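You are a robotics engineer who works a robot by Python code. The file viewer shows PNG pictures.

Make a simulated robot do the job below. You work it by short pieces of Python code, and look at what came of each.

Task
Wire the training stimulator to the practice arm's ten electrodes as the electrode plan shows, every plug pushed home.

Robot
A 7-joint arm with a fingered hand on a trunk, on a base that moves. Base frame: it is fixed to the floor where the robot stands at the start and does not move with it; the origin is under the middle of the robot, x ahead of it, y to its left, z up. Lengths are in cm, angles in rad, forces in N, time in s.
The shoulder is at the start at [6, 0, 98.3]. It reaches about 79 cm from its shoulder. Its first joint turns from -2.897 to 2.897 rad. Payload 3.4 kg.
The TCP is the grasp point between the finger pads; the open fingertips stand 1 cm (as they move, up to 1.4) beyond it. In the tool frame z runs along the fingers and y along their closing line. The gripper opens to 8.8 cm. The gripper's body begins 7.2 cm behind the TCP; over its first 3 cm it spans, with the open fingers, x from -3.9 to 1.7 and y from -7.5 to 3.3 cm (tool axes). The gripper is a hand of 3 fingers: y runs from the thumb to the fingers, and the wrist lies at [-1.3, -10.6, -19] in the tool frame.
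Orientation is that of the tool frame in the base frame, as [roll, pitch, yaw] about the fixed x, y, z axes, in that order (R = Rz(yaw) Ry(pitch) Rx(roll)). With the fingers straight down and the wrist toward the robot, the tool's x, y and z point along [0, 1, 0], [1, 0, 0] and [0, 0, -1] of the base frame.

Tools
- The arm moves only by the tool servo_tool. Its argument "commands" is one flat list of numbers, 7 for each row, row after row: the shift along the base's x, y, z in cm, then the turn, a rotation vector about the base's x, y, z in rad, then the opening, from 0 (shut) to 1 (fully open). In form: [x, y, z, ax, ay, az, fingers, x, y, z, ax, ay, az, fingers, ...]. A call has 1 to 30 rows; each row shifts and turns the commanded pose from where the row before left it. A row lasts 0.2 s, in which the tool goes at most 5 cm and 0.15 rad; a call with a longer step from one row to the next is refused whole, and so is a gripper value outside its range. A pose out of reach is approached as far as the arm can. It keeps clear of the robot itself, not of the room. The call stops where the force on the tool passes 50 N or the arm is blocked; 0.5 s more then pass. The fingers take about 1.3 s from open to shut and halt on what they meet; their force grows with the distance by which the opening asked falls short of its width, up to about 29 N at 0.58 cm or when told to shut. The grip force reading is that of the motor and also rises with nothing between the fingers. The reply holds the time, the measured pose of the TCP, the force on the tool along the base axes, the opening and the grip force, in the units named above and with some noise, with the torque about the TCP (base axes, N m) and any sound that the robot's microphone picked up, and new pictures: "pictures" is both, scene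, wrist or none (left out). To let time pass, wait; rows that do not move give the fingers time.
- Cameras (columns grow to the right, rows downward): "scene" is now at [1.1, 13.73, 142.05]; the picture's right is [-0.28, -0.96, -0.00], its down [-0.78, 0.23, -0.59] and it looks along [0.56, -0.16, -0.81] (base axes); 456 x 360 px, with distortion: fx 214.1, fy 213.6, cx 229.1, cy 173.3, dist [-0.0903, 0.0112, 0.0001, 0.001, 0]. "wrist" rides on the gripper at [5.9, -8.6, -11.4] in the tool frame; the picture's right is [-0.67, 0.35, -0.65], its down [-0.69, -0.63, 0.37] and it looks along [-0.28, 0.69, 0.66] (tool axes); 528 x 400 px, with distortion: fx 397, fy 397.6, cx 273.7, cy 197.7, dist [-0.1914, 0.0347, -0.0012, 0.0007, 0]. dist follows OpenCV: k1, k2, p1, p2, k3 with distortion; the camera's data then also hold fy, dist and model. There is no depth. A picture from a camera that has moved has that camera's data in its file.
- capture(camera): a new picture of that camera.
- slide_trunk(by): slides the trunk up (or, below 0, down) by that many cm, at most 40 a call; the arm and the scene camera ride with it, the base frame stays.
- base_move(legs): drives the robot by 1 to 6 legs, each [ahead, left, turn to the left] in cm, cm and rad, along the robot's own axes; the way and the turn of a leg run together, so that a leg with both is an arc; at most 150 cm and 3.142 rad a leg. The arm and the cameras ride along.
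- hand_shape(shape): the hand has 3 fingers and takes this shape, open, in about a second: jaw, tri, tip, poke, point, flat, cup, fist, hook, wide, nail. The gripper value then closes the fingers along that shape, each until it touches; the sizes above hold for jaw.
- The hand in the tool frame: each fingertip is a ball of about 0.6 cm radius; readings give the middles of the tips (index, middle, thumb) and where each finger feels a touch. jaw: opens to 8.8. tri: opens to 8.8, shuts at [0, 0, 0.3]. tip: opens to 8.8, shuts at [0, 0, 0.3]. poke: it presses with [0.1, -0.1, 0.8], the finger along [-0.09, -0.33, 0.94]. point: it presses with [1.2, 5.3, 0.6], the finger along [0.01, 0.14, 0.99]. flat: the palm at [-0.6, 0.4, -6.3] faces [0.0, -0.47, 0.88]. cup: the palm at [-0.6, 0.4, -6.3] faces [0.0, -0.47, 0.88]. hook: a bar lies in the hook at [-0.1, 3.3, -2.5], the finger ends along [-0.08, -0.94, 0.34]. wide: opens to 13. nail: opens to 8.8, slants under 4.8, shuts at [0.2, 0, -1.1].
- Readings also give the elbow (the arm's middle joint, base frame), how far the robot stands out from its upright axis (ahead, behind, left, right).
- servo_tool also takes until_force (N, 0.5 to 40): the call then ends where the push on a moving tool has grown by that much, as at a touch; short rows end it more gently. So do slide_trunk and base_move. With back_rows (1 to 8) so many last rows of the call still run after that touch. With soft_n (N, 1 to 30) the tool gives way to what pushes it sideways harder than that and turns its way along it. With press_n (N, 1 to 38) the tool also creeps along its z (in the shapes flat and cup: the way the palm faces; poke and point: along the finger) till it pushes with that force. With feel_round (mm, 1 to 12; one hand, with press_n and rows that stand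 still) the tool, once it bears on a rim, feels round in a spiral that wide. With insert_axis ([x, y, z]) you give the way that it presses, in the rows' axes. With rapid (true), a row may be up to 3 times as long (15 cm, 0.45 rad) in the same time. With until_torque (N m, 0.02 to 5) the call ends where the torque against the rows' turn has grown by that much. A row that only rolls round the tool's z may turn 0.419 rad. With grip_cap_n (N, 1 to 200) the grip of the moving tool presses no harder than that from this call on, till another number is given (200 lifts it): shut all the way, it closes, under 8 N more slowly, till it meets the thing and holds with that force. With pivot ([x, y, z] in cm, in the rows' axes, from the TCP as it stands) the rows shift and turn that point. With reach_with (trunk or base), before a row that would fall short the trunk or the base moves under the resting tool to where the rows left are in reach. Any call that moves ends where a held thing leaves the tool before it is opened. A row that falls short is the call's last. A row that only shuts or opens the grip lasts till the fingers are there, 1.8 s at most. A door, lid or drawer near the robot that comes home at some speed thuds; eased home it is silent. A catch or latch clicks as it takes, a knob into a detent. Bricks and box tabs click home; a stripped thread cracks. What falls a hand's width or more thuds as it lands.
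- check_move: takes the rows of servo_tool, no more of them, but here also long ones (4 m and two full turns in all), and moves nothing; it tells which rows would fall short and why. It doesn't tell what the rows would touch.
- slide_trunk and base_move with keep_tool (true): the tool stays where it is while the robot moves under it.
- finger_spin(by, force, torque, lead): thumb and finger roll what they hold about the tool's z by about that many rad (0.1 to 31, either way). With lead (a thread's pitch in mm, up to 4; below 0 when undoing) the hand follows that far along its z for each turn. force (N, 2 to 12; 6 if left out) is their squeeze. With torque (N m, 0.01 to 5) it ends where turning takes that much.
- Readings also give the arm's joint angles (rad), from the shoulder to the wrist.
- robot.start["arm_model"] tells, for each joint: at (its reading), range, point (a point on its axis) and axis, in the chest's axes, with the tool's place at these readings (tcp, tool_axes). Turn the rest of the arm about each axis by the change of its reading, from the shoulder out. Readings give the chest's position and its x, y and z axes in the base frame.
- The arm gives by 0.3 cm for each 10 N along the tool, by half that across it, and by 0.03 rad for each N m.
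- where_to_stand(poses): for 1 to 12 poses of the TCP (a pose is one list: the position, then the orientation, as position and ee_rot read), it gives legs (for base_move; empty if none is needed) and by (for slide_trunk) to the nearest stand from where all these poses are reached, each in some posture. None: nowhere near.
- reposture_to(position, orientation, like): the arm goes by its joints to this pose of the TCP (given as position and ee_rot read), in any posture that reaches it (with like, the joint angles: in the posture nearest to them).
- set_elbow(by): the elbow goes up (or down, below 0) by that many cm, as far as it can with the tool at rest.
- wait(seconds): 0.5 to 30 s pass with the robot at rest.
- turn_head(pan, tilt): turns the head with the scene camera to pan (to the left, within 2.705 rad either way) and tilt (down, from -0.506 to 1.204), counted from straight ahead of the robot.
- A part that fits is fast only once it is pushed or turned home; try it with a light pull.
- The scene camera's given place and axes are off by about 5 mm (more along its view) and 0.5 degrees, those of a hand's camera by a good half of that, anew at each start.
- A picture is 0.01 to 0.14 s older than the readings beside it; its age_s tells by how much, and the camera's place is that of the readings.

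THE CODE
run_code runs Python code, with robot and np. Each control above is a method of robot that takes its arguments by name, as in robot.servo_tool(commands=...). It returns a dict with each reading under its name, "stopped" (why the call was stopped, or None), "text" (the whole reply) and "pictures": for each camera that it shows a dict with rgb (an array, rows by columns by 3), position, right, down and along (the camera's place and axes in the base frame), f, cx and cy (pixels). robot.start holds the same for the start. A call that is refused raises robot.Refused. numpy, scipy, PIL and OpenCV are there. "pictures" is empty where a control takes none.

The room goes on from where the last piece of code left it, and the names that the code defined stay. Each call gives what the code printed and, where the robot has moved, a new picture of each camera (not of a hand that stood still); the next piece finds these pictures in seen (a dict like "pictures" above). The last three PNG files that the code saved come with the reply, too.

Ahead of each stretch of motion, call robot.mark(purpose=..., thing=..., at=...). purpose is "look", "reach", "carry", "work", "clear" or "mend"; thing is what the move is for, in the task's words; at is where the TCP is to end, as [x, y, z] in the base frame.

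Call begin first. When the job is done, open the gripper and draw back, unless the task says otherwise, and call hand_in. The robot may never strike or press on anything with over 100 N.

Request:
begin()

```text
The code runs in /workdir/runs/start0.
t: 0.0
position: [24.91, -29.34, 104.36]
ee_rot: [3.141, 0.0, 1.57]
wrist_force: [0.2, 0.9, 1.0]
torque: [0.0, 0.0, -0.01]
grip_width: 8.75
grasp_force: 0.1
shape: jaw
fingertips: [[0.53, 4.87, 0.17], [-0.91, 5.05, 0.29], [0.08, -4.95, 0.1]]
joint angles: [0.328, -0.183, -0.873, 1.827, 0.49, 1.225, -1.33]
elbow: [2.63, -1.61, 124.39]
trunk travel left (down, up): [-45.6, 13.4]
robot x, y, heading: [0.09, -0.07, 0.002]
stands out: [31.2, 24.5, 23.9, 34.9]
chest position: [-0.09, 0.04, 98.26]
chest axes: [[1.0, 0.0, 0.0008], [0.0, 1.0, -0.0001], [-0.0008, 0.0001, 1.0]]
head pan, tilt: [-0.283, 0.944]
at 0 s; pictures: scene, wrist
```

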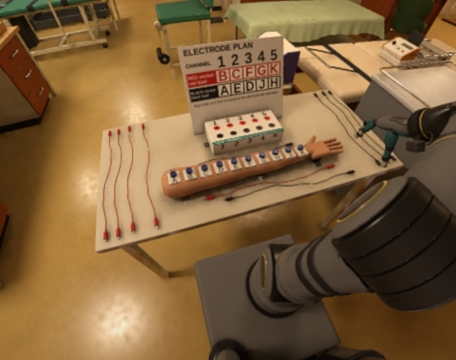

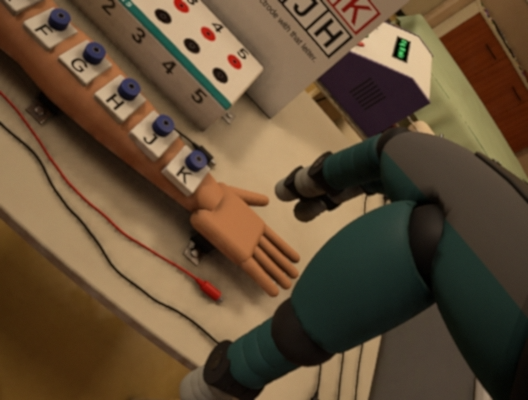

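```python
from PIL import Image
import cv2, os
print(os.getcwd())
for k,v in robot.start.items():
    if k not in('pictures','text'): print(k,v)
for c,p in robot.start['pictures'].items():
    print(c,{k:v for k,v in p.items() if k!='rgb'})
def up(rgb,box=None,s=4,name='a.png'):
    im=Image.fromarray(rgb)
    if box: im=im.crop(box)
    im=im.resize((int(im.width*s),int(im.height*s)),Image.BICUBIC); im.save(name)
P0=robot.start['pictures']
up(P0['scene']['rgb'],(85,25,415,265),4.5,'a.png')
up(P0['wrist']['rgb'],None,2.5,'b.png')
print([m for m in dir(robot) if not m.startswith('_')])
```

```text
/workdir/runs/start0
stopped None
t 0.0
position [24.91, -29.34, 104.36]
ee_rot [3.141, 0.0, 1.57]
wrist_force [0.2, 0.9, 1.0]
torque [0.0, 0.0, -0.01]
grip_width 8.75
grasp_force 0.1
shape jaw
fingertips [[0.53, 4.87, 0.17], [-0.91, 5.05, 0.29], [0.08, -4.95, 0.1]]
joint angles [0.328, -0.183, -0.873, 1.827, 0.49, 1.225, -1.33]
elbow [2.63, -1.61, 124.39]
trunk travel left (down, up) [-45.6, 13.4]
robot x, y, heading [0.09, -0.07, 0.002]
stands out [31.2, 24.5, 23.9, 34.9]
chest position [-0.09, 0.04, 98.26]
chest axes [[1.0, 0.0, 0.0008], [0.0, 1.0, -0.0001], [-0.0008, 0.0001, 1.0]]
head pan, tilt [-0.283, 0.944]
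arm_model {'at': [0.32865, -0.18326, -0.87284, 1.82719, 0.49009, 1.22557, -1.33012], 'range': [[-2.86234, 2.86234], [-1.46608, 2.05949], [-2.56563, 2.56563], [0.03491, 2.56563], [-2.86234, 2.86234], [-2.00713, 2.00713], [-3.00197, 3.00197]], 'point': [[6.07, -0.01, -15.32], [6.08, -0.01, 0.03], [4.74, 0.44, 7.71], [2.82, -1.67, 26.04], [6.36, -11.36, 28.04], [14.45, -30.66, 25.15], [18.66, -30.65, 19.56]], 'axis': [[-0.0008, 0.0001, -1.0], [0.3227, 0.9465, -0.0001], [-0.1716, 0.0587, 0.9834], [0.9206, 0.3651, 0.1389], [0.383, -0.9136, -0.1366], [0.776, 0.2379, 0.5842], [0.6012, 0.001, -0.7991]], 'slides': [False, False, False, False, False, False, False], 'tcp': [25.02, -29.37, 6.17], 'tool_axes': [[-0.0002, 1.0, 0.0011], [1.0, 0.0002, -0.0007], [-0.0007, 0.0011, -1.0]]}
scene {'position': array([  1.1 ,  13.73, 142.05]), 'right': array([-2.783e-01, -9.605e-01, -1.000e-04]), 'down': array([-0.7773,  0.2253, -0.5874]), 'along': array([ 0.5642, -0.1634, -0.8093]), 'f': 214.1, 'cx': 229.1, 'cy': 173.3, 'fy': 213.6, 'dist': array([-0.0903,  0.0112,  0.0001,  0.001 ,  0.    ]), 'model': 'radial', 'age_s': 0.031}
wrist {'position': array([ 16.25, -23.5 , 115.83]), 'right': array([ 0.3476, -0.6711,  0.6547]), 'down': array([-0.6286, -0.6849, -0.3684]), 'along': array([ 0.6957, -0.2836, -0.66  ]), 'f': 397.0, 'cx': 273.7, 'cy': 197.7, 'fy': 397.6, 'dist': array([-0.1914,  0.0347, -0.0012,  0.0007,  0.    ]), 'model': 'radial', 'age_s': 0.032}
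['Refused', 'start']
at 0 s; pictures: a.png, b.png
```

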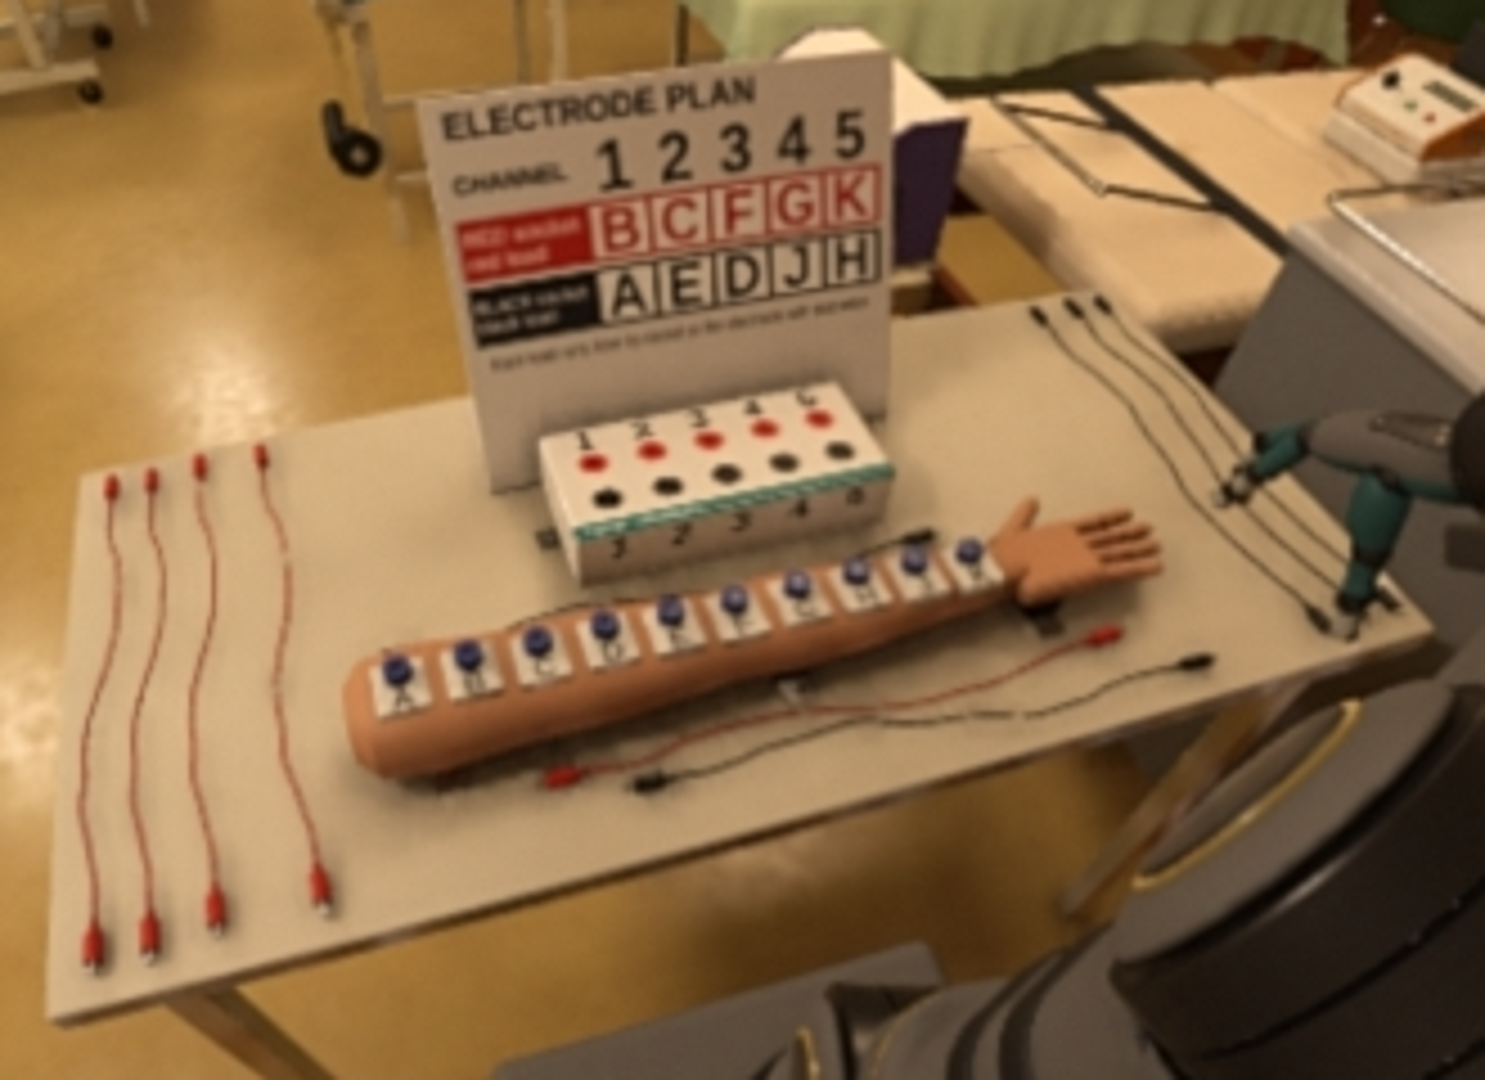

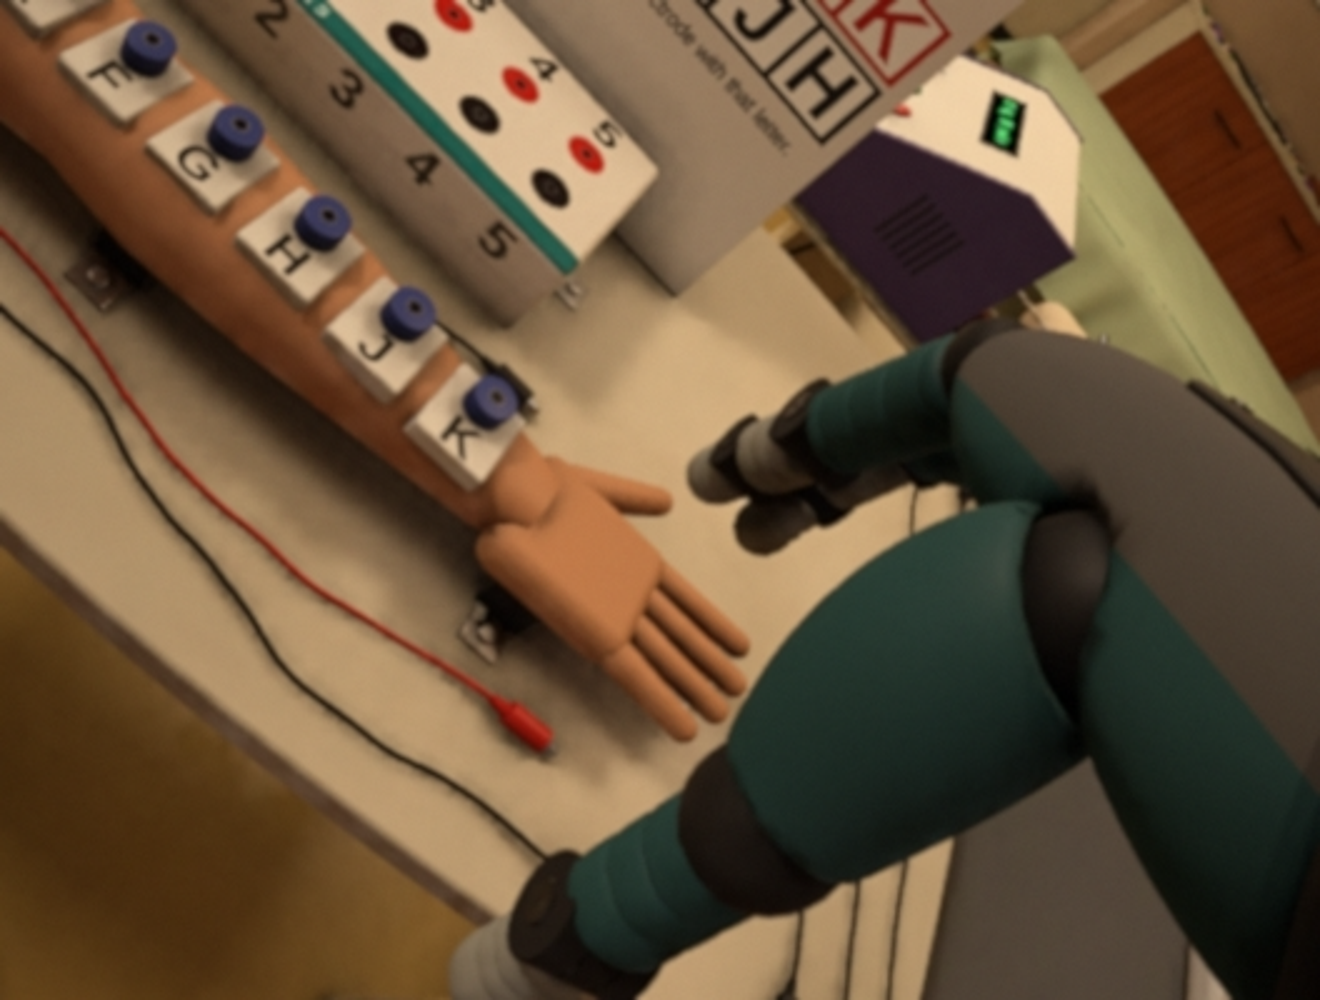

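```python
import time
from scipy.spatial.transform import Rotation as Rot
from scipy.optimize import least_squares
np.set_printoptions(precision=3,suppress=True,linewidth=160)
def Kmat(p): return np.array([[p['f'],0,p['cx']],[0,p['fy'],p['cy']],[0,0,1.]])
def Rc(p):
    M=np.array([p['right'],p['down'],p['along']]).T
    U,_,Vt=np.linalg.svd(M); return U@Vt
def ray(p,uv):
    n=cv2.undistortPointsIter(np.array([[uv]],float),Kmat(p),np.array(p['dist']),None,None,(3,50,1e-9))[0,0]
    d=Rc(p)@np.array([n[0],n[1],1]); return d/np.linalg.norm(d)
def proj(p,X):
    X=np.atleast_2d(np.array(X,float)); Xc=(X-p['position'])@Rc(p)
    uv,_=cv2.projectPoints(Xc,np.zeros(3),np.zeros(3),Kmat(p),np.array(p['dist'])); return uv[:,0,:].squeeze()
def onz(p,uv,z):
    d=ray(p,uv); return p['position']+d*(z-p['position'][2])/d[2]
def tri(obs):
    A=np.zeros((3,3));b=np.zeros(3)
    for p,uv in obs:
        d=ray(p,uv);M=np.eye(3)-np.outer(d,d);A+=M;b+=M@p['position']
    X=np.linalg.solve(A,b)
    return X,[np.round(proj(p,X)-uv,1) for p,uv in obs]
def cap(cam,n=6):
    ps=[robot.capture(camera=cam)['pictures'][cam] for i in range(n)]
    p=dict(ps[-1]); p['rgb']=np.mean([q['rgb'].astype(float) for q in ps],0).round().astype(np.uint8)
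    for k in('position','right','down','along'): p[k]=np.mean([q[k] for q in ps],0)
    return p
from PIL import ImageDraw
def zoom(p,box,s=8,name='a.png',pts=None,grid=10,gain=1.0,gamma=1.0):
    rgb=p['rgb'] if isinstance(p,dict) else p
    if gain!=1 or gamma!=1: rgb=(np.clip((rgb/255.*gain),0,1)**gamma*255).astype(np.uint8)
    box=[int(b) for b in box]
    im=Image.fromarray(rgb).crop(box); im=im.resize((int(im.width*s),int(im.height*s)),Image.BICUBIC)
    d=ImageDraw.Draw(im)
    if grid:
        for u in range((box[0]//grid+1)*grid,box[2],grid):
            x=(u-box[0]+.5)*s; d.line([x,0,x,8],fill=(0,255,255)); d.text((x+2,8),str(u),fill=(0,255,255))
        for v in range((box[1]//grid+1)*grid,box[3],grid):
            y=(v-box[1]+.5)*s; d.line([0,y,8,y],fill=(0,255,255)); d.text((10,y-5),str(v),fill=(0,255,255))
    if pts is not None:
        for (u,v) in np.atleast_2d(pts):
            x=(u-box[0]+.5)*s;y=(v-box[1]+.5)*s; d.ellipse([x-2,y-2,x+2,y+2],fill=(0,255,0))
    if name: im.save(name)
    return im
r=robot.capture(camera='scene'); print(r['text']); print(r.keys())
S0=cap('scene',8); W0=cap('wrist',8)
print(S0['position'],W0['position'])
zoom(S0,(195,100,345,190),9,'a.png')
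zoom(W0,(0,0,280,200),5,'b.png')
zoom(W0,(150,220,260,330),9,'c.png')
```

```text
taken
dict_keys(['stopped', 'text', 'taken', 'pictures'])
[  1.1   13.73 142.05] [ 16.25 -23.5  115.83]
at 0 s; pictures: a.png, b.png, c.png
```

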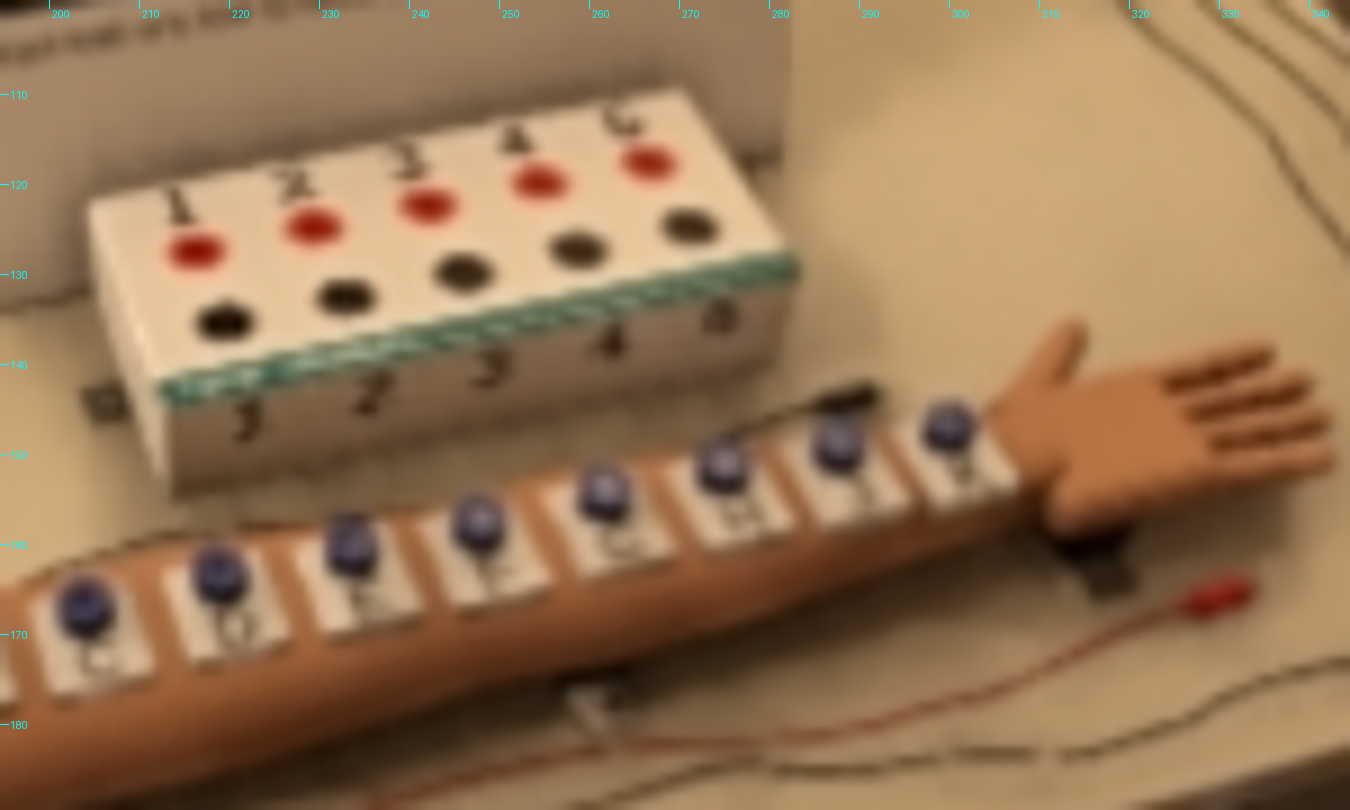

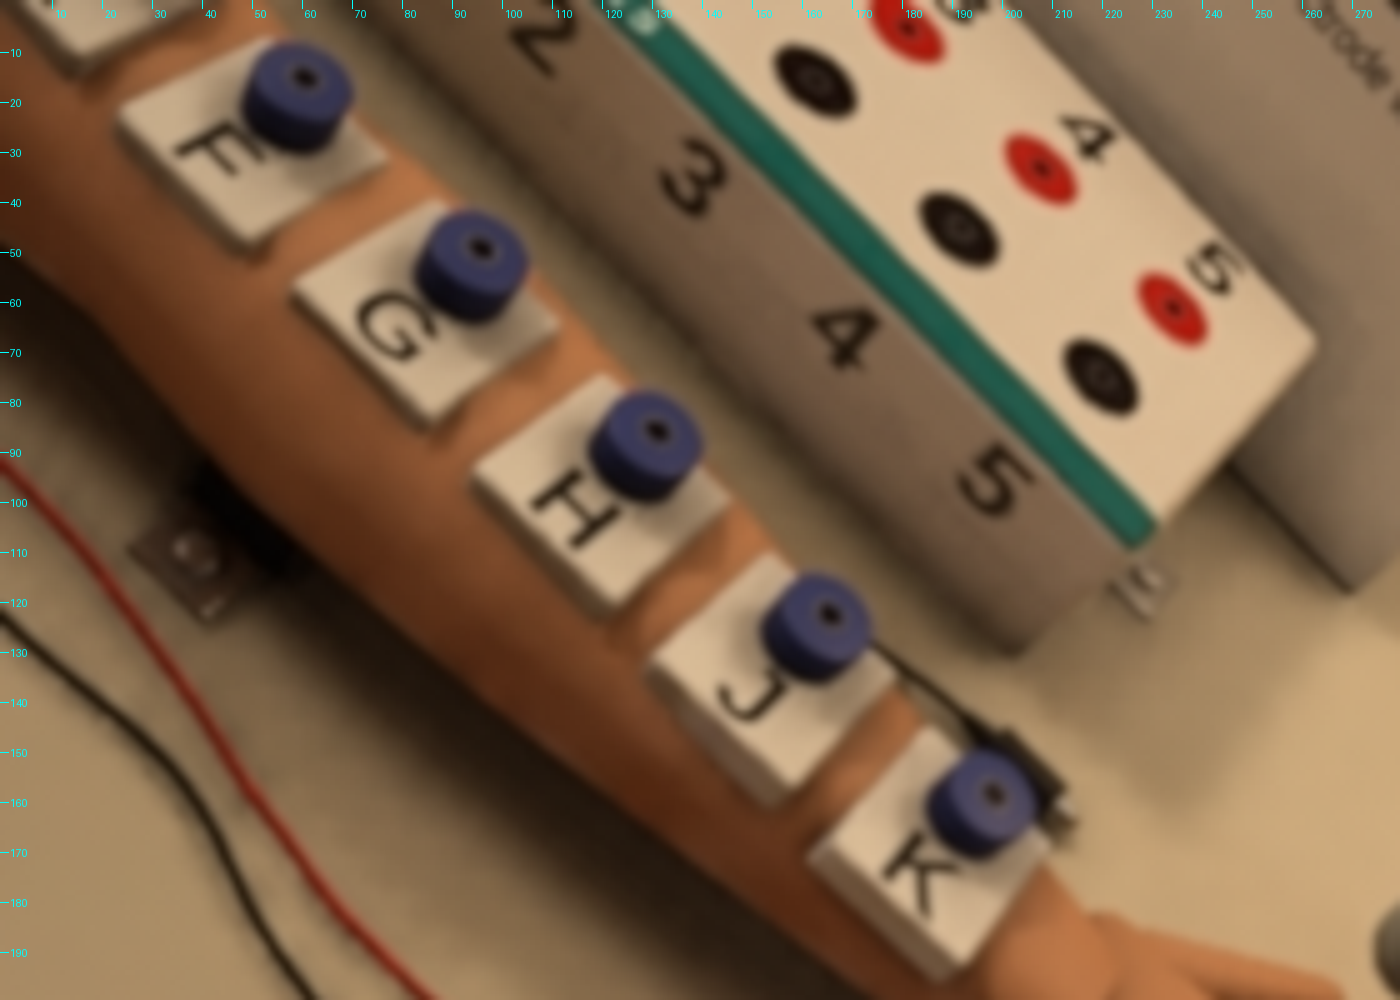

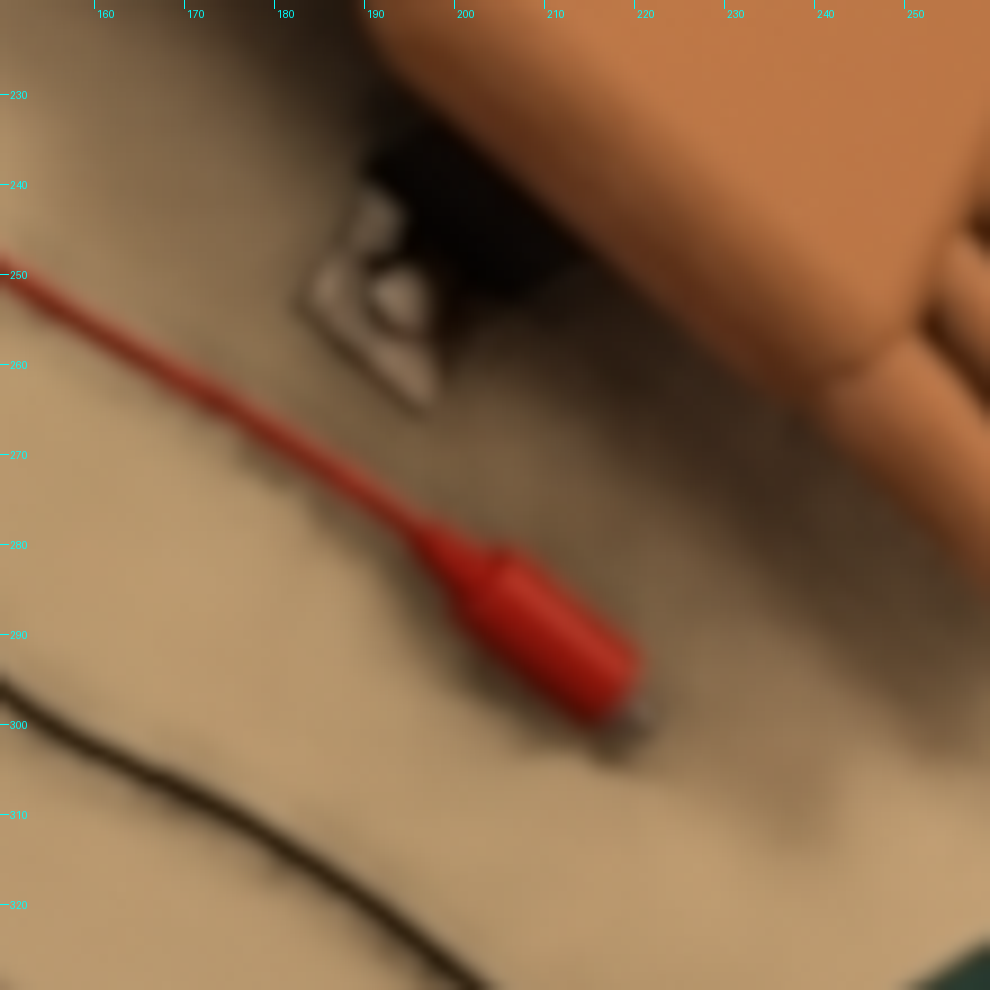

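```python
def px(box,s,x,y): return np.array([box[0]+x/s-.5,box[1]+y/s-.5])
sa=lambda x,y:px((195,100),9,x,y); wb=lambda x,y:px((0,0),5,x,y); wc=lambda x,y:px((150,220),9,x,y)
pairs={'r3':((429,206),(908,28)),'r4':((540,183),(1041,169)),'r5':((648,163),(1173,309)),
'b3':((464,273),(815,81)),'b4':((577,250),(959,230)),'b5':((690,227),(1101,377)),
'F':((480,516),(305,78)),'G':((605,488),(481,248)),'H':((726,460),(657,430)),'J':((841,440),(829,614)),'K':((952,421),(994,794)),
'boxFRbot':((775,385),(1014,655)),'boxBRtop':((682,90),(1316,343)),'boxFRtop':((799,262),(1140,545))}
for k,(a,b) in pairs.items():
    print(k,*tri([(S0,sa(*a)),(W0,wb(*b))]))
print('plug',*tri([(S0,sa(1220,597)),(W0,wc(550,640))]))
print('screw',*tri([(S0,sa(1108,573)),(W0,wc(397,298))]))
zoom(S0,(90,110,190,260),9,'a.png')
zoom(S0,(300,80,410,185),10,'b.png')
zoom(S0,(160,140,370,215),7,'c.png')
```

```text
r3 [ 66.647 -10.943  81.942] [array([-0.1,  0.7]), array([ 1.7, -0.9])]
r4 [ 66.81  -16.527  81.866] [array([-0.1,  0.7]), array([ 1.9, -1. ])]
r5 [ 66.936 -22.108  81.781] [array([-0.1,  0.7]), array([ 1.7, -0.8])]
b3 [ 61.807 -11.023  81.91 ] [array([-0.1,  0.8]), array([ 2.1, -1.2])]
b4 [ 62.041 -16.599  81.752] [array([-0.1,  0.8]), array([ 2. , -1.1])]
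b5 [ 62.001 -22.189  81.857] [array([-0.1,  0.7]), array([ 2., -1.])]
F [46.178 -6.231 84.222] [array([0.1, 0.7]), array([ 2. , -1.5])]
G [ 46.223 -11.486  84.293] [array([0. , 0.5]), array([ 1.4, -1. ])]
H [ 46.3   -16.765  84.204] [array([0. , 0.6]), array([ 1.7, -1.2])]
J [ 46.375 -22.012  83.829] [array([0. , 0.5]), array([ 1.4, -1. ])]
K [ 46.432 -27.287  83.41 ] [array([-0. ,  0.4]), array([ 1.2, -0.8])]
boxFRbot [ 57.631 -25.929  75.435] [array([ 0. , -0.6]), array([-1.5,  0.9])]
boxBRtop [ 71.733 -25.892  81.725] [array([-0.2,  0.8]), array([ 2. , -0.8])]
boxFRtop [ 58.527 -26.185  81.656] [array([-0.1,  0.9]), array([ 2.5, -1.3])]
plug [ 39.375 -39.346  75.878] [array([0.1, 0.4]), array([ 0.8, -1. ])]
screw [ 41.802 -34.948  76.039] [array([0.1, 0.6]), array([ 1.4, -1.4])]
at 0 s; pictures: a.png, b.png, c.png
```

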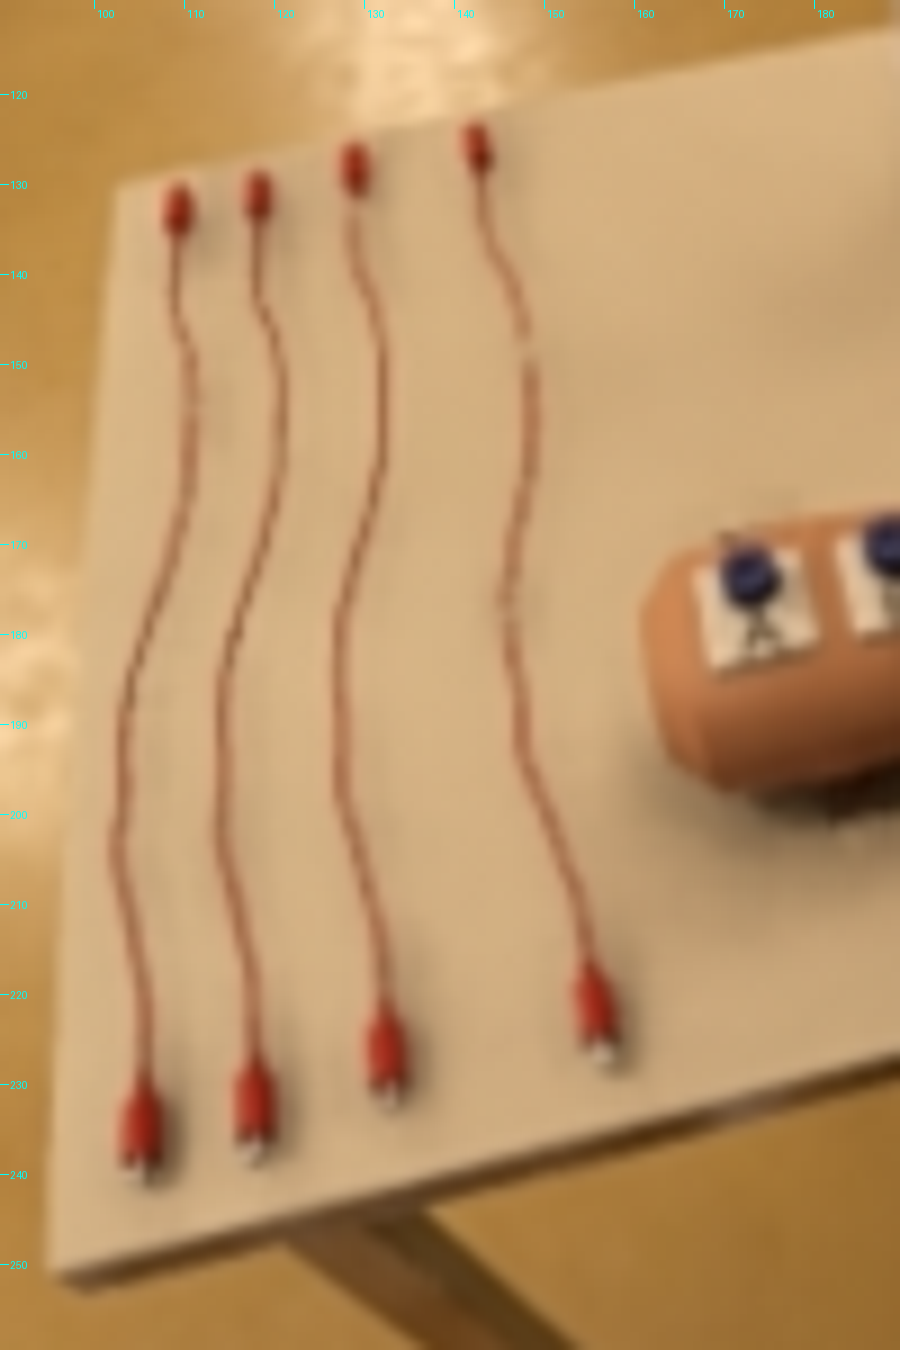

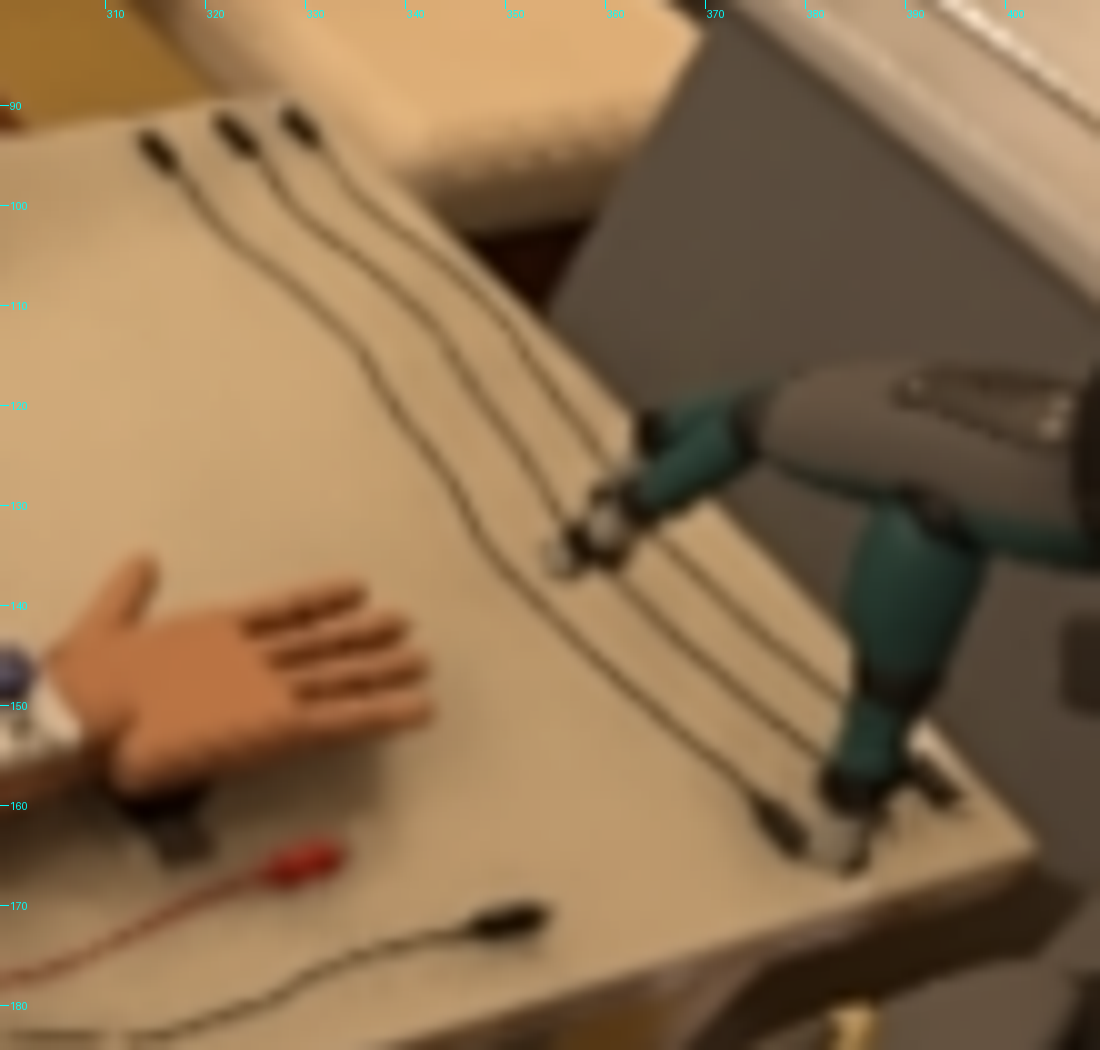

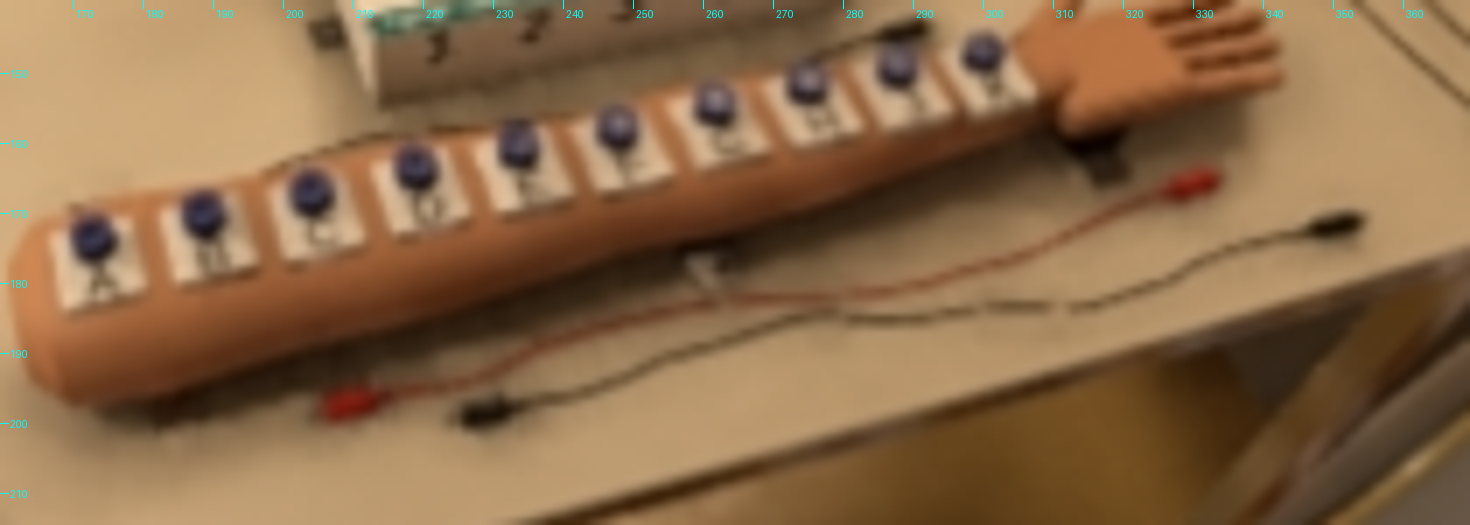

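```python
def ortho(p,z,xr,yr,s=10,name='a.png',pts=None,step=5):
    xs=np.arange(xr[1],xr[0],-1/s); ys=np.arange(yr[1],yr[0],-1/s)
    X,Y=np.meshgrid(xs,ys,indexing='ij'); P=np.stack([X.ravel(),Y.ravel(),np.full(X.size,z)],1)
    Xc=(P-p['position'])@Rc(p); x=Xc[:,0]/Xc[:,2]; y=Xc[:,1]/Xc[:,2]; r2=x*x+y*y; k=p['dist']
    f=1+k[0]*r2+k[1]*r2*r2
    xd=x*f+2*k[2]*x*y+k[3]*(r2+2*x*x); yd=y*f+k[2]*(r2+2*y*y)+2*k[3]*x*y
    u=(p['f']*xd+p['cx']); v=(p['fy']*yd+p['cy']); u[Xc[:,2]<=0]=-10
    img=cv2.remap(p['rgb'],u.reshape(X.shape).astype(np.float32),v.reshape(X.shape).astype(np.float32),cv2.INTER_CUBIC)
    im=Image.fromarray(img); d=ImageDraw.Draw(im)
    for xx in np.arange(np.ceil(xr[0]/step)*step,xr[1],step):
        yy=(xr[1]-xx)*s; d.line([0,yy,10,yy],fill=(0,255,255)); d.text((12,yy-5),'%g'%xx,fill=(0,255,255))
        for y_ in np.arange(np.ceil(yr[0]/step)*step,yr[1],step):
            x_=(yr[1]-y_)*s; d.rectangle([x_-1,yy-1,x_,yy],fill=(0,255,255))
    for y_ in np.arange(np.ceil(yr[0]/step)*step,yr[1],step):
        x_=(yr[1]-y_)*s; d.line([x_,0,x_,10],fill=(0,255,255)); d.text((x_+2,10),'%g'%y_,fill=(0,255,255))
    if pts is not None:
        for q in np.atleast_2d(pts):
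            x_=(yr[1]-q[1])*s; yy=(xr[1]-q[0])*s; d.ellipse([x_-2,yy-2,x_+2,yy+2],fill=(0,255,0))
    if name: im.save(name)
    return im
ortho(S0,75.8,(20,95),(-80,55),11,'a.png')
ortho(W0,75.8,(25,70),(-55,0),22,'b.png')
for k,uv in {'A':(173,172.7),'B':(188.7,169.2),'C':(203.9,166),'D':(218.7,162.5),'E':(233.3,159.6)}.items(): print(k,onz(S0,uv,84.2))
for k,uv in {'r1':(196,251),'r2':(314,227),'b1':(225,322),'b2':(346,297)}.items(): print(k,onz(S0,sa(*uv),81.9))
```

```text
A [46.934 20.135 84.2  ]
B [46.911 14.759 84.2  ]
C [46.815  9.488 84.2  ]
D [46.89   4.223 84.2  ]
E [46.73  -1.017 84.2  ]
r1 [67.102  0.138 81.9  ]
r2 [67.166 -5.528 81.9  ]
b1 [62.202  0.034 81.9  ]
b2 [62.239 -5.595 81.9  ]
at 0 s; pictures: a.png, b.png
```

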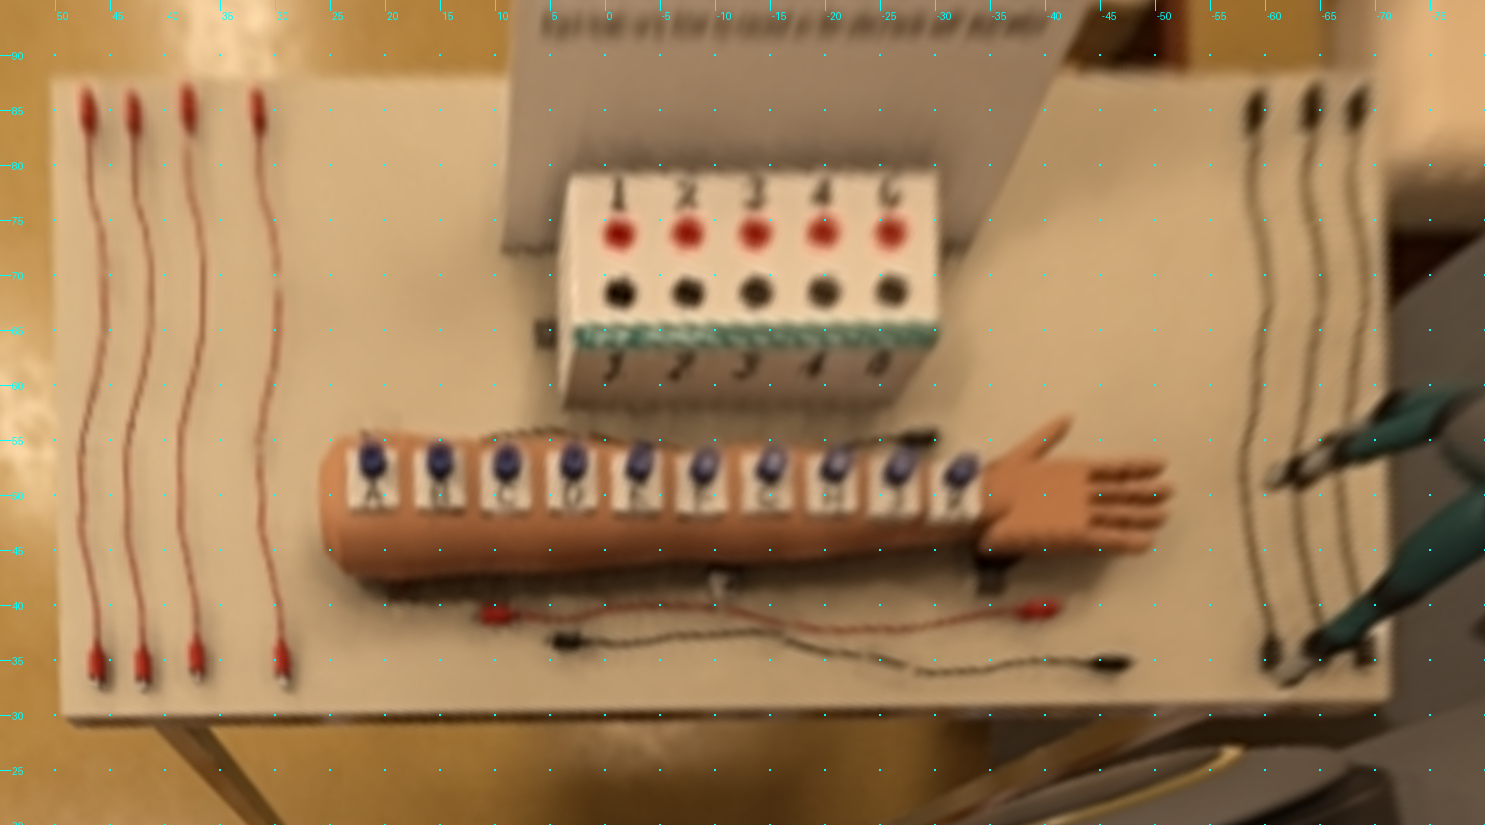

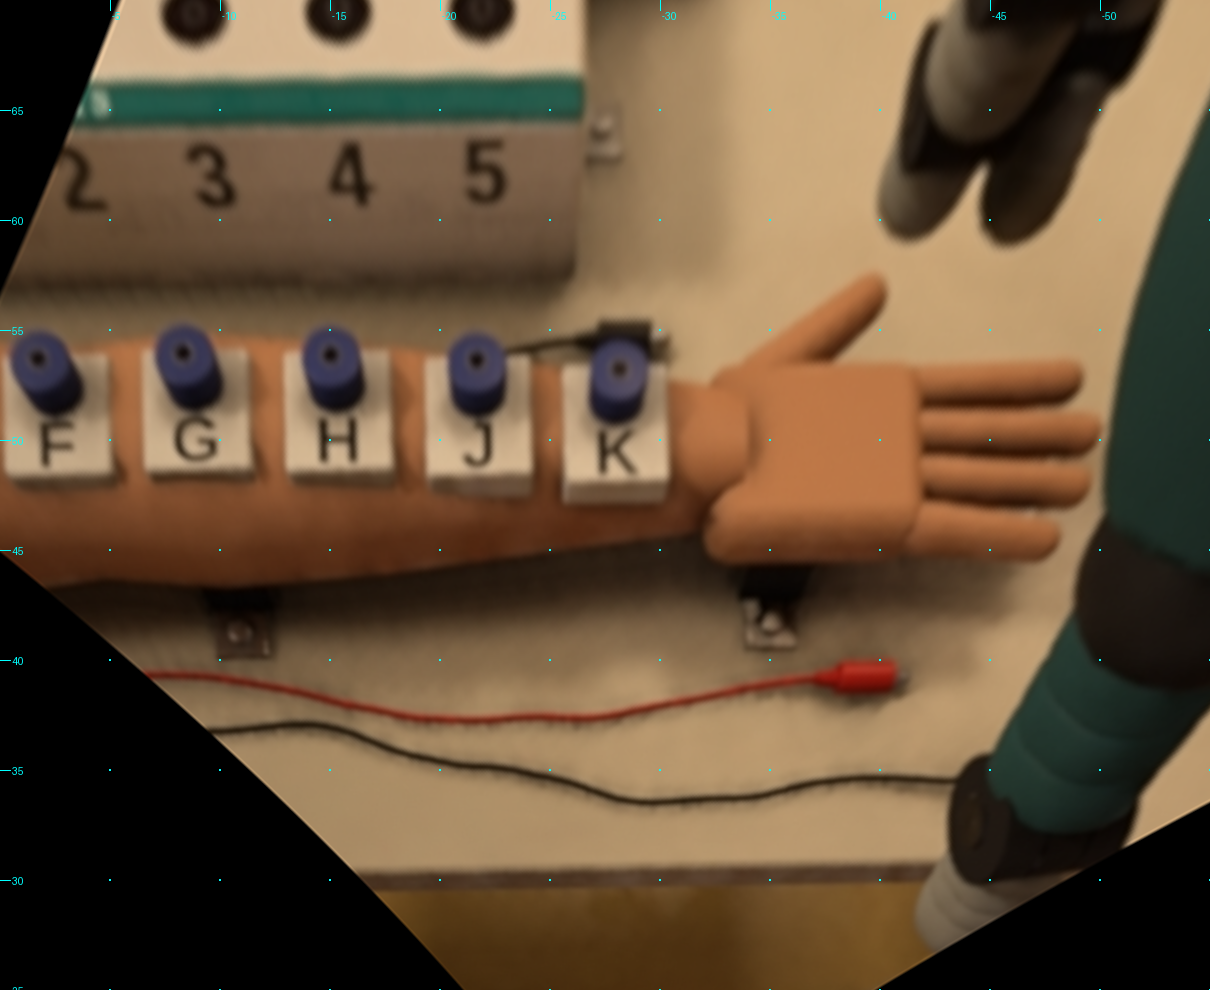

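```python
AM=robot.start['arm_model']
Q0=np.array(AM['at']); RNG=np.array(AM['range']); PT=np.array(AM['point'],float); AX=np.array(AM['axis'],float); AX/=np.linalg.norm(AX,axis=1)[:,None]
TCP0=np.array(AM['tcp']); U,_,Vt=np.linalg.svd(np.array(AM['tool_axes']).T); RT0=U@Vt
def rod(a,t):
    K=np.array([[0,-a[2],a[1]],[a[2],0,-a[0]],[-a[1],a[0],0]]); return np.eye(3)+np.sin(t)*K+(1-np.cos(t))*K@K
def fk(q,full=False):
    R=np.eye(3);t=np.zeros(3);pts=[];axs=[]
    for i in range(7):
        pts.append(R@PT[i]+t);axs.append(R@AX[i])
        Ri=rod(AX[i],q[i]-Q0[i]); t=R@(PT[i]-Ri@PT[i])+t; R=R@Ri
    p=R@TCP0+t
    if full: return p,R@RT0,np.array(pts),np.array(axs)
    return p,R@RT0
def ik(p,R,q,chest,iters=60,null=0.0):
    # chest=(x,y,z,heading)
    Rz=rod([0,0,1],chest[3]); p=Rz.T@(np.array(p)-chest[:3]); R=Rz.T@R; q=np.array(q,float)
    mid=RNG.mean(1);half=(RNG[:,1]-RNG[:,0])/2
    for it in range(iters):
        pp,RR,pts,axs=fk(q,True)
        e=np.r_[(p-pp)/25,Rot.from_matrix(R@RR.T).as_rotvec()]
        J=np.vstack([np.cross(axs,pp-pts).T/25,axs.T])
        Ji=J.T@np.linalg.inv(J@J.T+1e-3*np.eye(6))
        dq=Ji@e
        if null and it<iters-10:
            g=-((q-mid)/half)**5; dq+=null*(np.eye(7)-Ji@J)@g
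        elif np.linalg.norm(e)<1e-4: break
        m=np.abs(dq).max()
        if m>.4: dq*=.4/m
        q=np.clip(q+dq,RNG[:,0],RNG[:,1])
    return q,np.linalg.norm(e)
def Rpick(az,th,roll=0,mir=False):
    # az: azimuth of plug tip (deg); th tilt of the hand toward the cable; roll about plug axis
    az,th,roll=np.radians([az,th,roll]); a=np.array([np.cos(az),np.sin(az),0]);dn=np.array([0,0,-1.])
    z=np.cos(th)*dn+np.sin(th)*a; x=-np.cos(th)*a+np.sin(th)*dn
    if mir: x=-x
    return rod(a,roll)@np.array([x,np.cross(z,x),z]).T
def Rins(baz,th,mir=False):
    # baz: azimuth from TCP toward hand body
    baz,th=np.radians([baz,th]); b=np.array([np.cos(baz),np.sin(baz),0]);dn=np.array([0,0,-1.])
    z=np.sin(th)*dn-np.cos(th)*b; x=-np.cos(th)*dn-np.sin(th)*b
    if mir: x=-x
    return np.array([x,np.cross(z,x),z]).T
def rpy(R): return Rot.from_matrix(R).as_euler('xyz')
def sols(p,R,chest,n=25,seed=0):
    rs=np.random.RandomState(seed); out=[]
    for i in range(n):
        q0=Q0+rs.randn(7)*np.array([.6,.4,.8,.4,1.2,.8,2]) if i else Q0
        q,e=ik(p,R,np.clip(q0,RNG[:,0],RNG[:,1]),np.array(chest,float),60,.3)
        if e<2e-3:
            pts=fk(q,True)[2]
            if pts[3][2]>0 and not any(np.abs(q-o).max()<.5 for o in out): out.append(q)
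    return out
print(fk(np.zeros(7),True))
ch=[8,0,105,0]
for name,p,R in [('K5L',(54,20,75.7),Rpick(90,30,0)),('b1 -90',(62,0,83.3),Rins(-90,30)),('b1 -135',(62,0,83.3),Rins(-135,30)),('b1 180',(62,0,83.3),Rins(180,30)),('K5R',(54.5,-28.4,75.7),Rpick(-90,10)),('A180',(46.5,20,85.6),Rins(180,10)),('A-135',(46.5,20,85.6),Rins(-135,10))]:
    print(name)
    for q in sols(p,R,ch,12): print('   ',q.round(2),(fk(q,True)[2][3]+ch[:3]).round(0))
```

```text
(array([ 9.132,  1.243, 78.652]), array([[ 0.   , -0.798,  0.602],
       [ 1.   , -0.   , -0.   ],
       [ 0.   ,  0.602,  0.798]]), array([[  6.07 ,  -0.01 , -15.32 ],
       [  6.08 ,  -0.011,   0.03 ],
       [  6.089,  -0.019,   7.839],
       [  9.531,  -0.014,  26.068],
       [  6.118,  -0.016,  36.006],
       [  6.142,  -0.021,  57.132],
       [  6.151,  -0.018,  64.13 ]]), array([[-0.001,  0.   , -1.   ],
       [-0.   ,  1.   ,  0.   ],
       [ 0.001, -0.   ,  1.   ],
       [-0.   ,  1.   ,  0.   ],
       [ 0.001, -0.   ,  1.   ],
       [ 0.   ,  1.   ,  0.   ],
       [ 0.001, -0.   ,  1.   ]]))
K5L
    [-0.48  1.31 -0.49  1.02  0.99  1.66  2.81] [ 38.  11. 109.]
b1 -90
    [ 0.52  0.95  0.1   1.69  1.55  1.01 -1.36] [ 34. -11. 117.]
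    [-1.96 -1.31 -2.2   1.69  0.58  0.49 -0.94] [ 26. -23. 110.]
    [ 1.02  1.15  0.73  1.69  0.99  0.62 -1.19] [ 29. -20. 113.]
b1 -135
    [-0.32  0.83 -0.46  2.23 -0.22 -1.07  1.62] [ 35.   5. 120.]
    [-1.98 -1.21 -2.21  2.23 -0.18 -0.81  0.28] [ 27. -22. 112.]
    [ 0.38  0.76  0.21  2.23 -0.26 -0.97  1.13] [ 33.  -7. 122.]
b1 180
    [-2.53 -1.25 -2.19  2.07  0.65 -1.66  0.49] [ 36. -12. 111.]
    [-0.69  0.85 -0.36  2.07 -1.85  0.82 -2.08] [ 32.  13. 120.]
    [-1.28  1.26 -0.96  2.07 -1.51  0.27 -1.97] [ 24.  23. 111.]
    [ 1.89 -1.23  2.2   2.07 -1.53  0.29 -1.96] [ 25.  23. 112.]
    [-0.65  0.84 -0.33  2.07  1.28 -0.85  1.05] [ 32.  12. 120.]
K5R
    [ 0.1   1.04 -0.75  1.8   2.03  0.75 -2.23] [ 37.  -5. 116.]
    [1.15 0.92 0.5  1.8  2.6  0.05 2.69] [ 25. -20. 118.]
    [ 1.22  0.95  0.58  1.79  0.56 -0.05 -1.61] [ 24. -21. 118.]
    [ 0.76  0.83  0.05  1.8  -1.28 -0.29  0.56] [ 30. -15. 120.]
    [-1.9  -0.96 -2.53  1.8   0.81 -0.06 -1.88] [ 23. -21. 118.]
A180
    [ 1.31 -1.18  2.46  1.96  2.4  -1.02  0.96] [ 10.  25. 113.]
    [ 1.23 -1.24  2.38  1.96 -0.63  0.97 -2.26] [  8.  25. 111.]
    [-1.58  1.04 -0.43  1.96 -1.01  1.2  -2.02] [ 15.  24. 116.]
    [-1.26  0.96 -0.1   1.96  1.89 -1.42  1.23] [ 22.  22. 117.]
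A-135
    [-1.77  1.15 -0.6   2.49 -2.09  1.07 -1.07] [ 11.  25. 113.]
    [ 1.26 -1.23  2.48  2.49  1.08 -0.97  2.13] [  8.  25. 111.]
    [-1.3   0.95 -0.3   2.49  0.9  -1.4   1.83] [ 21.  22. 118.]
at 0 s; pictures: none, as the robot has not moved
```

```python
for z in (25,30,35,60,70,80):
    print(z,onz(S0,(195,262),z),onz(S0,(291,235),z))
def onx(p,uv,x):
    d=ray(p,uv); return p['position']+d*(x-p['position'][0])/d[0]
print('board base',onz(S0,(194,134),75),onz(S0,(281,117),75))
for x in (72,73,74): print(onx(S0,(177.5,47),x),onx(S0,(282.5,36.5),x))
zoom(S0,(150,150,456,360),4.5,'a.png',grid=20,gain=1.5)
for ch in ([5,10,105,0],[8,20,108,0],[10,10,110,0],[10,0,110,0],[10,-10,110,0]):
  print('CH',ch)
  for name,p,R in [('K5L',(54,20,75.7),Rpick(90,27,0)),('b1 -90',(62,0,83.3),Rins(-90,27)),('b1 -135',(62,0,83.3),Rins(-135,27))]:
    print(name)
    for q in sols(p,R,ch,10):
        if q[1]>0: print('   ',q.round(2),(fk(q,True)[2][3]+ch[:3]).round(0))
```

```text
25 [32.155 23.46  25.   ] [ 31.484 -31.467  25.   ]
30 [30.828 23.045 30.   ] [ 30.186 -29.536  30.   ]
35 [29.502 22.629 35.   ] [ 28.888 -27.606  35.   ]
60 [22.869 20.551 60.   ] [ 22.398 -17.952  60.   ]
70 [20.216 19.72  70.   ] [ 19.803 -14.091  70.   ]
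80 [17.563 18.888 80.   ] [ 17.207 -10.23   80.   ]
board base [73.263  9.266 75.   ] [ 73.337 -33.399  75.   ]
[ 72.      9.855 113.48 ] [ 72.    -25.783 112.902]
[ 73.      9.8   113.077] [ 73.    -26.34  112.491]
[ 74.      9.745 112.674] [ 74.    -26.897 112.08 ]
CH [5, 10, 105, 0]
K5L
    [-0.26  1.37 -0.47  0.85  0.82  1.75  2.77] [ 37.  15. 107.]
b1 -90
    [ 0.68  1.19  0.13  1.22  1.28  1.17 -1.07] [ 31.  -6. 111.]
b1 -135
    [ 0.53  0.86  0.08  1.98  2.51  0.92 -1.74] [ 30.  -1. 119.]
CH [8, 20, 108, 0]
K5L
    [-0.1   1.35 -0.47  1.03  0.69  1.66  2.54] [ 40.  21. 111.]
b1 -90
b1 -135
    [ 0.93  1.03  0.23  1.79  2.11  0.85 -1.68] [ 29.   1. 119.]
CH [10, 10, 110, 0]
K5L
    [-0.36  1.34 -0.51  1.17  0.88  1.56  2.6 ] [ 41.  18. 113.]
b1 -90
    [ 0.77  1.24  0.15  1.37  1.27  1.15 -1.26] [ 35.  -8. 115.]
b1 -135
    [ 0.76  1.02  0.23  2.05  2.45  1.01 -1.97] [ 34.  -6. 121.]
CH [10, 0, 110, 0]
K5L
    [-0.54  1.39 -0.52  1.05  1.03  1.57  2.79] [ 39.  12. 112.]
b1 -90
    [ 0.62  1.13  0.18  1.65  1.52  1.02 -1.47] [ 37. -14. 118.]
b1 -135
    [ 0.58  1.03  0.34  2.18  2.79  1.12 -2.17] [ 37. -12. 121.]
    [-0.2   1.03 -0.33  2.18 -0.16 -1.27  1.56] [ 40.   4. 121.]
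CH [10, -10, 110, 0]
K5L
b1 -90
    [ 0.44  1.08  0.24  1.81  1.82  0.92 -1.66] [ 39. -20. 119.]
b1 -135
    [-1.2   1.42 -0.82  2.18 -2.82  1.   -0.9 ] [ 28.  13. 112.]
    [ 0.01  0.99  0.17  2.18  0.06 -1.22  1.12] [ 40. -10. 122.]
at 0 s; pictures: a.png
```

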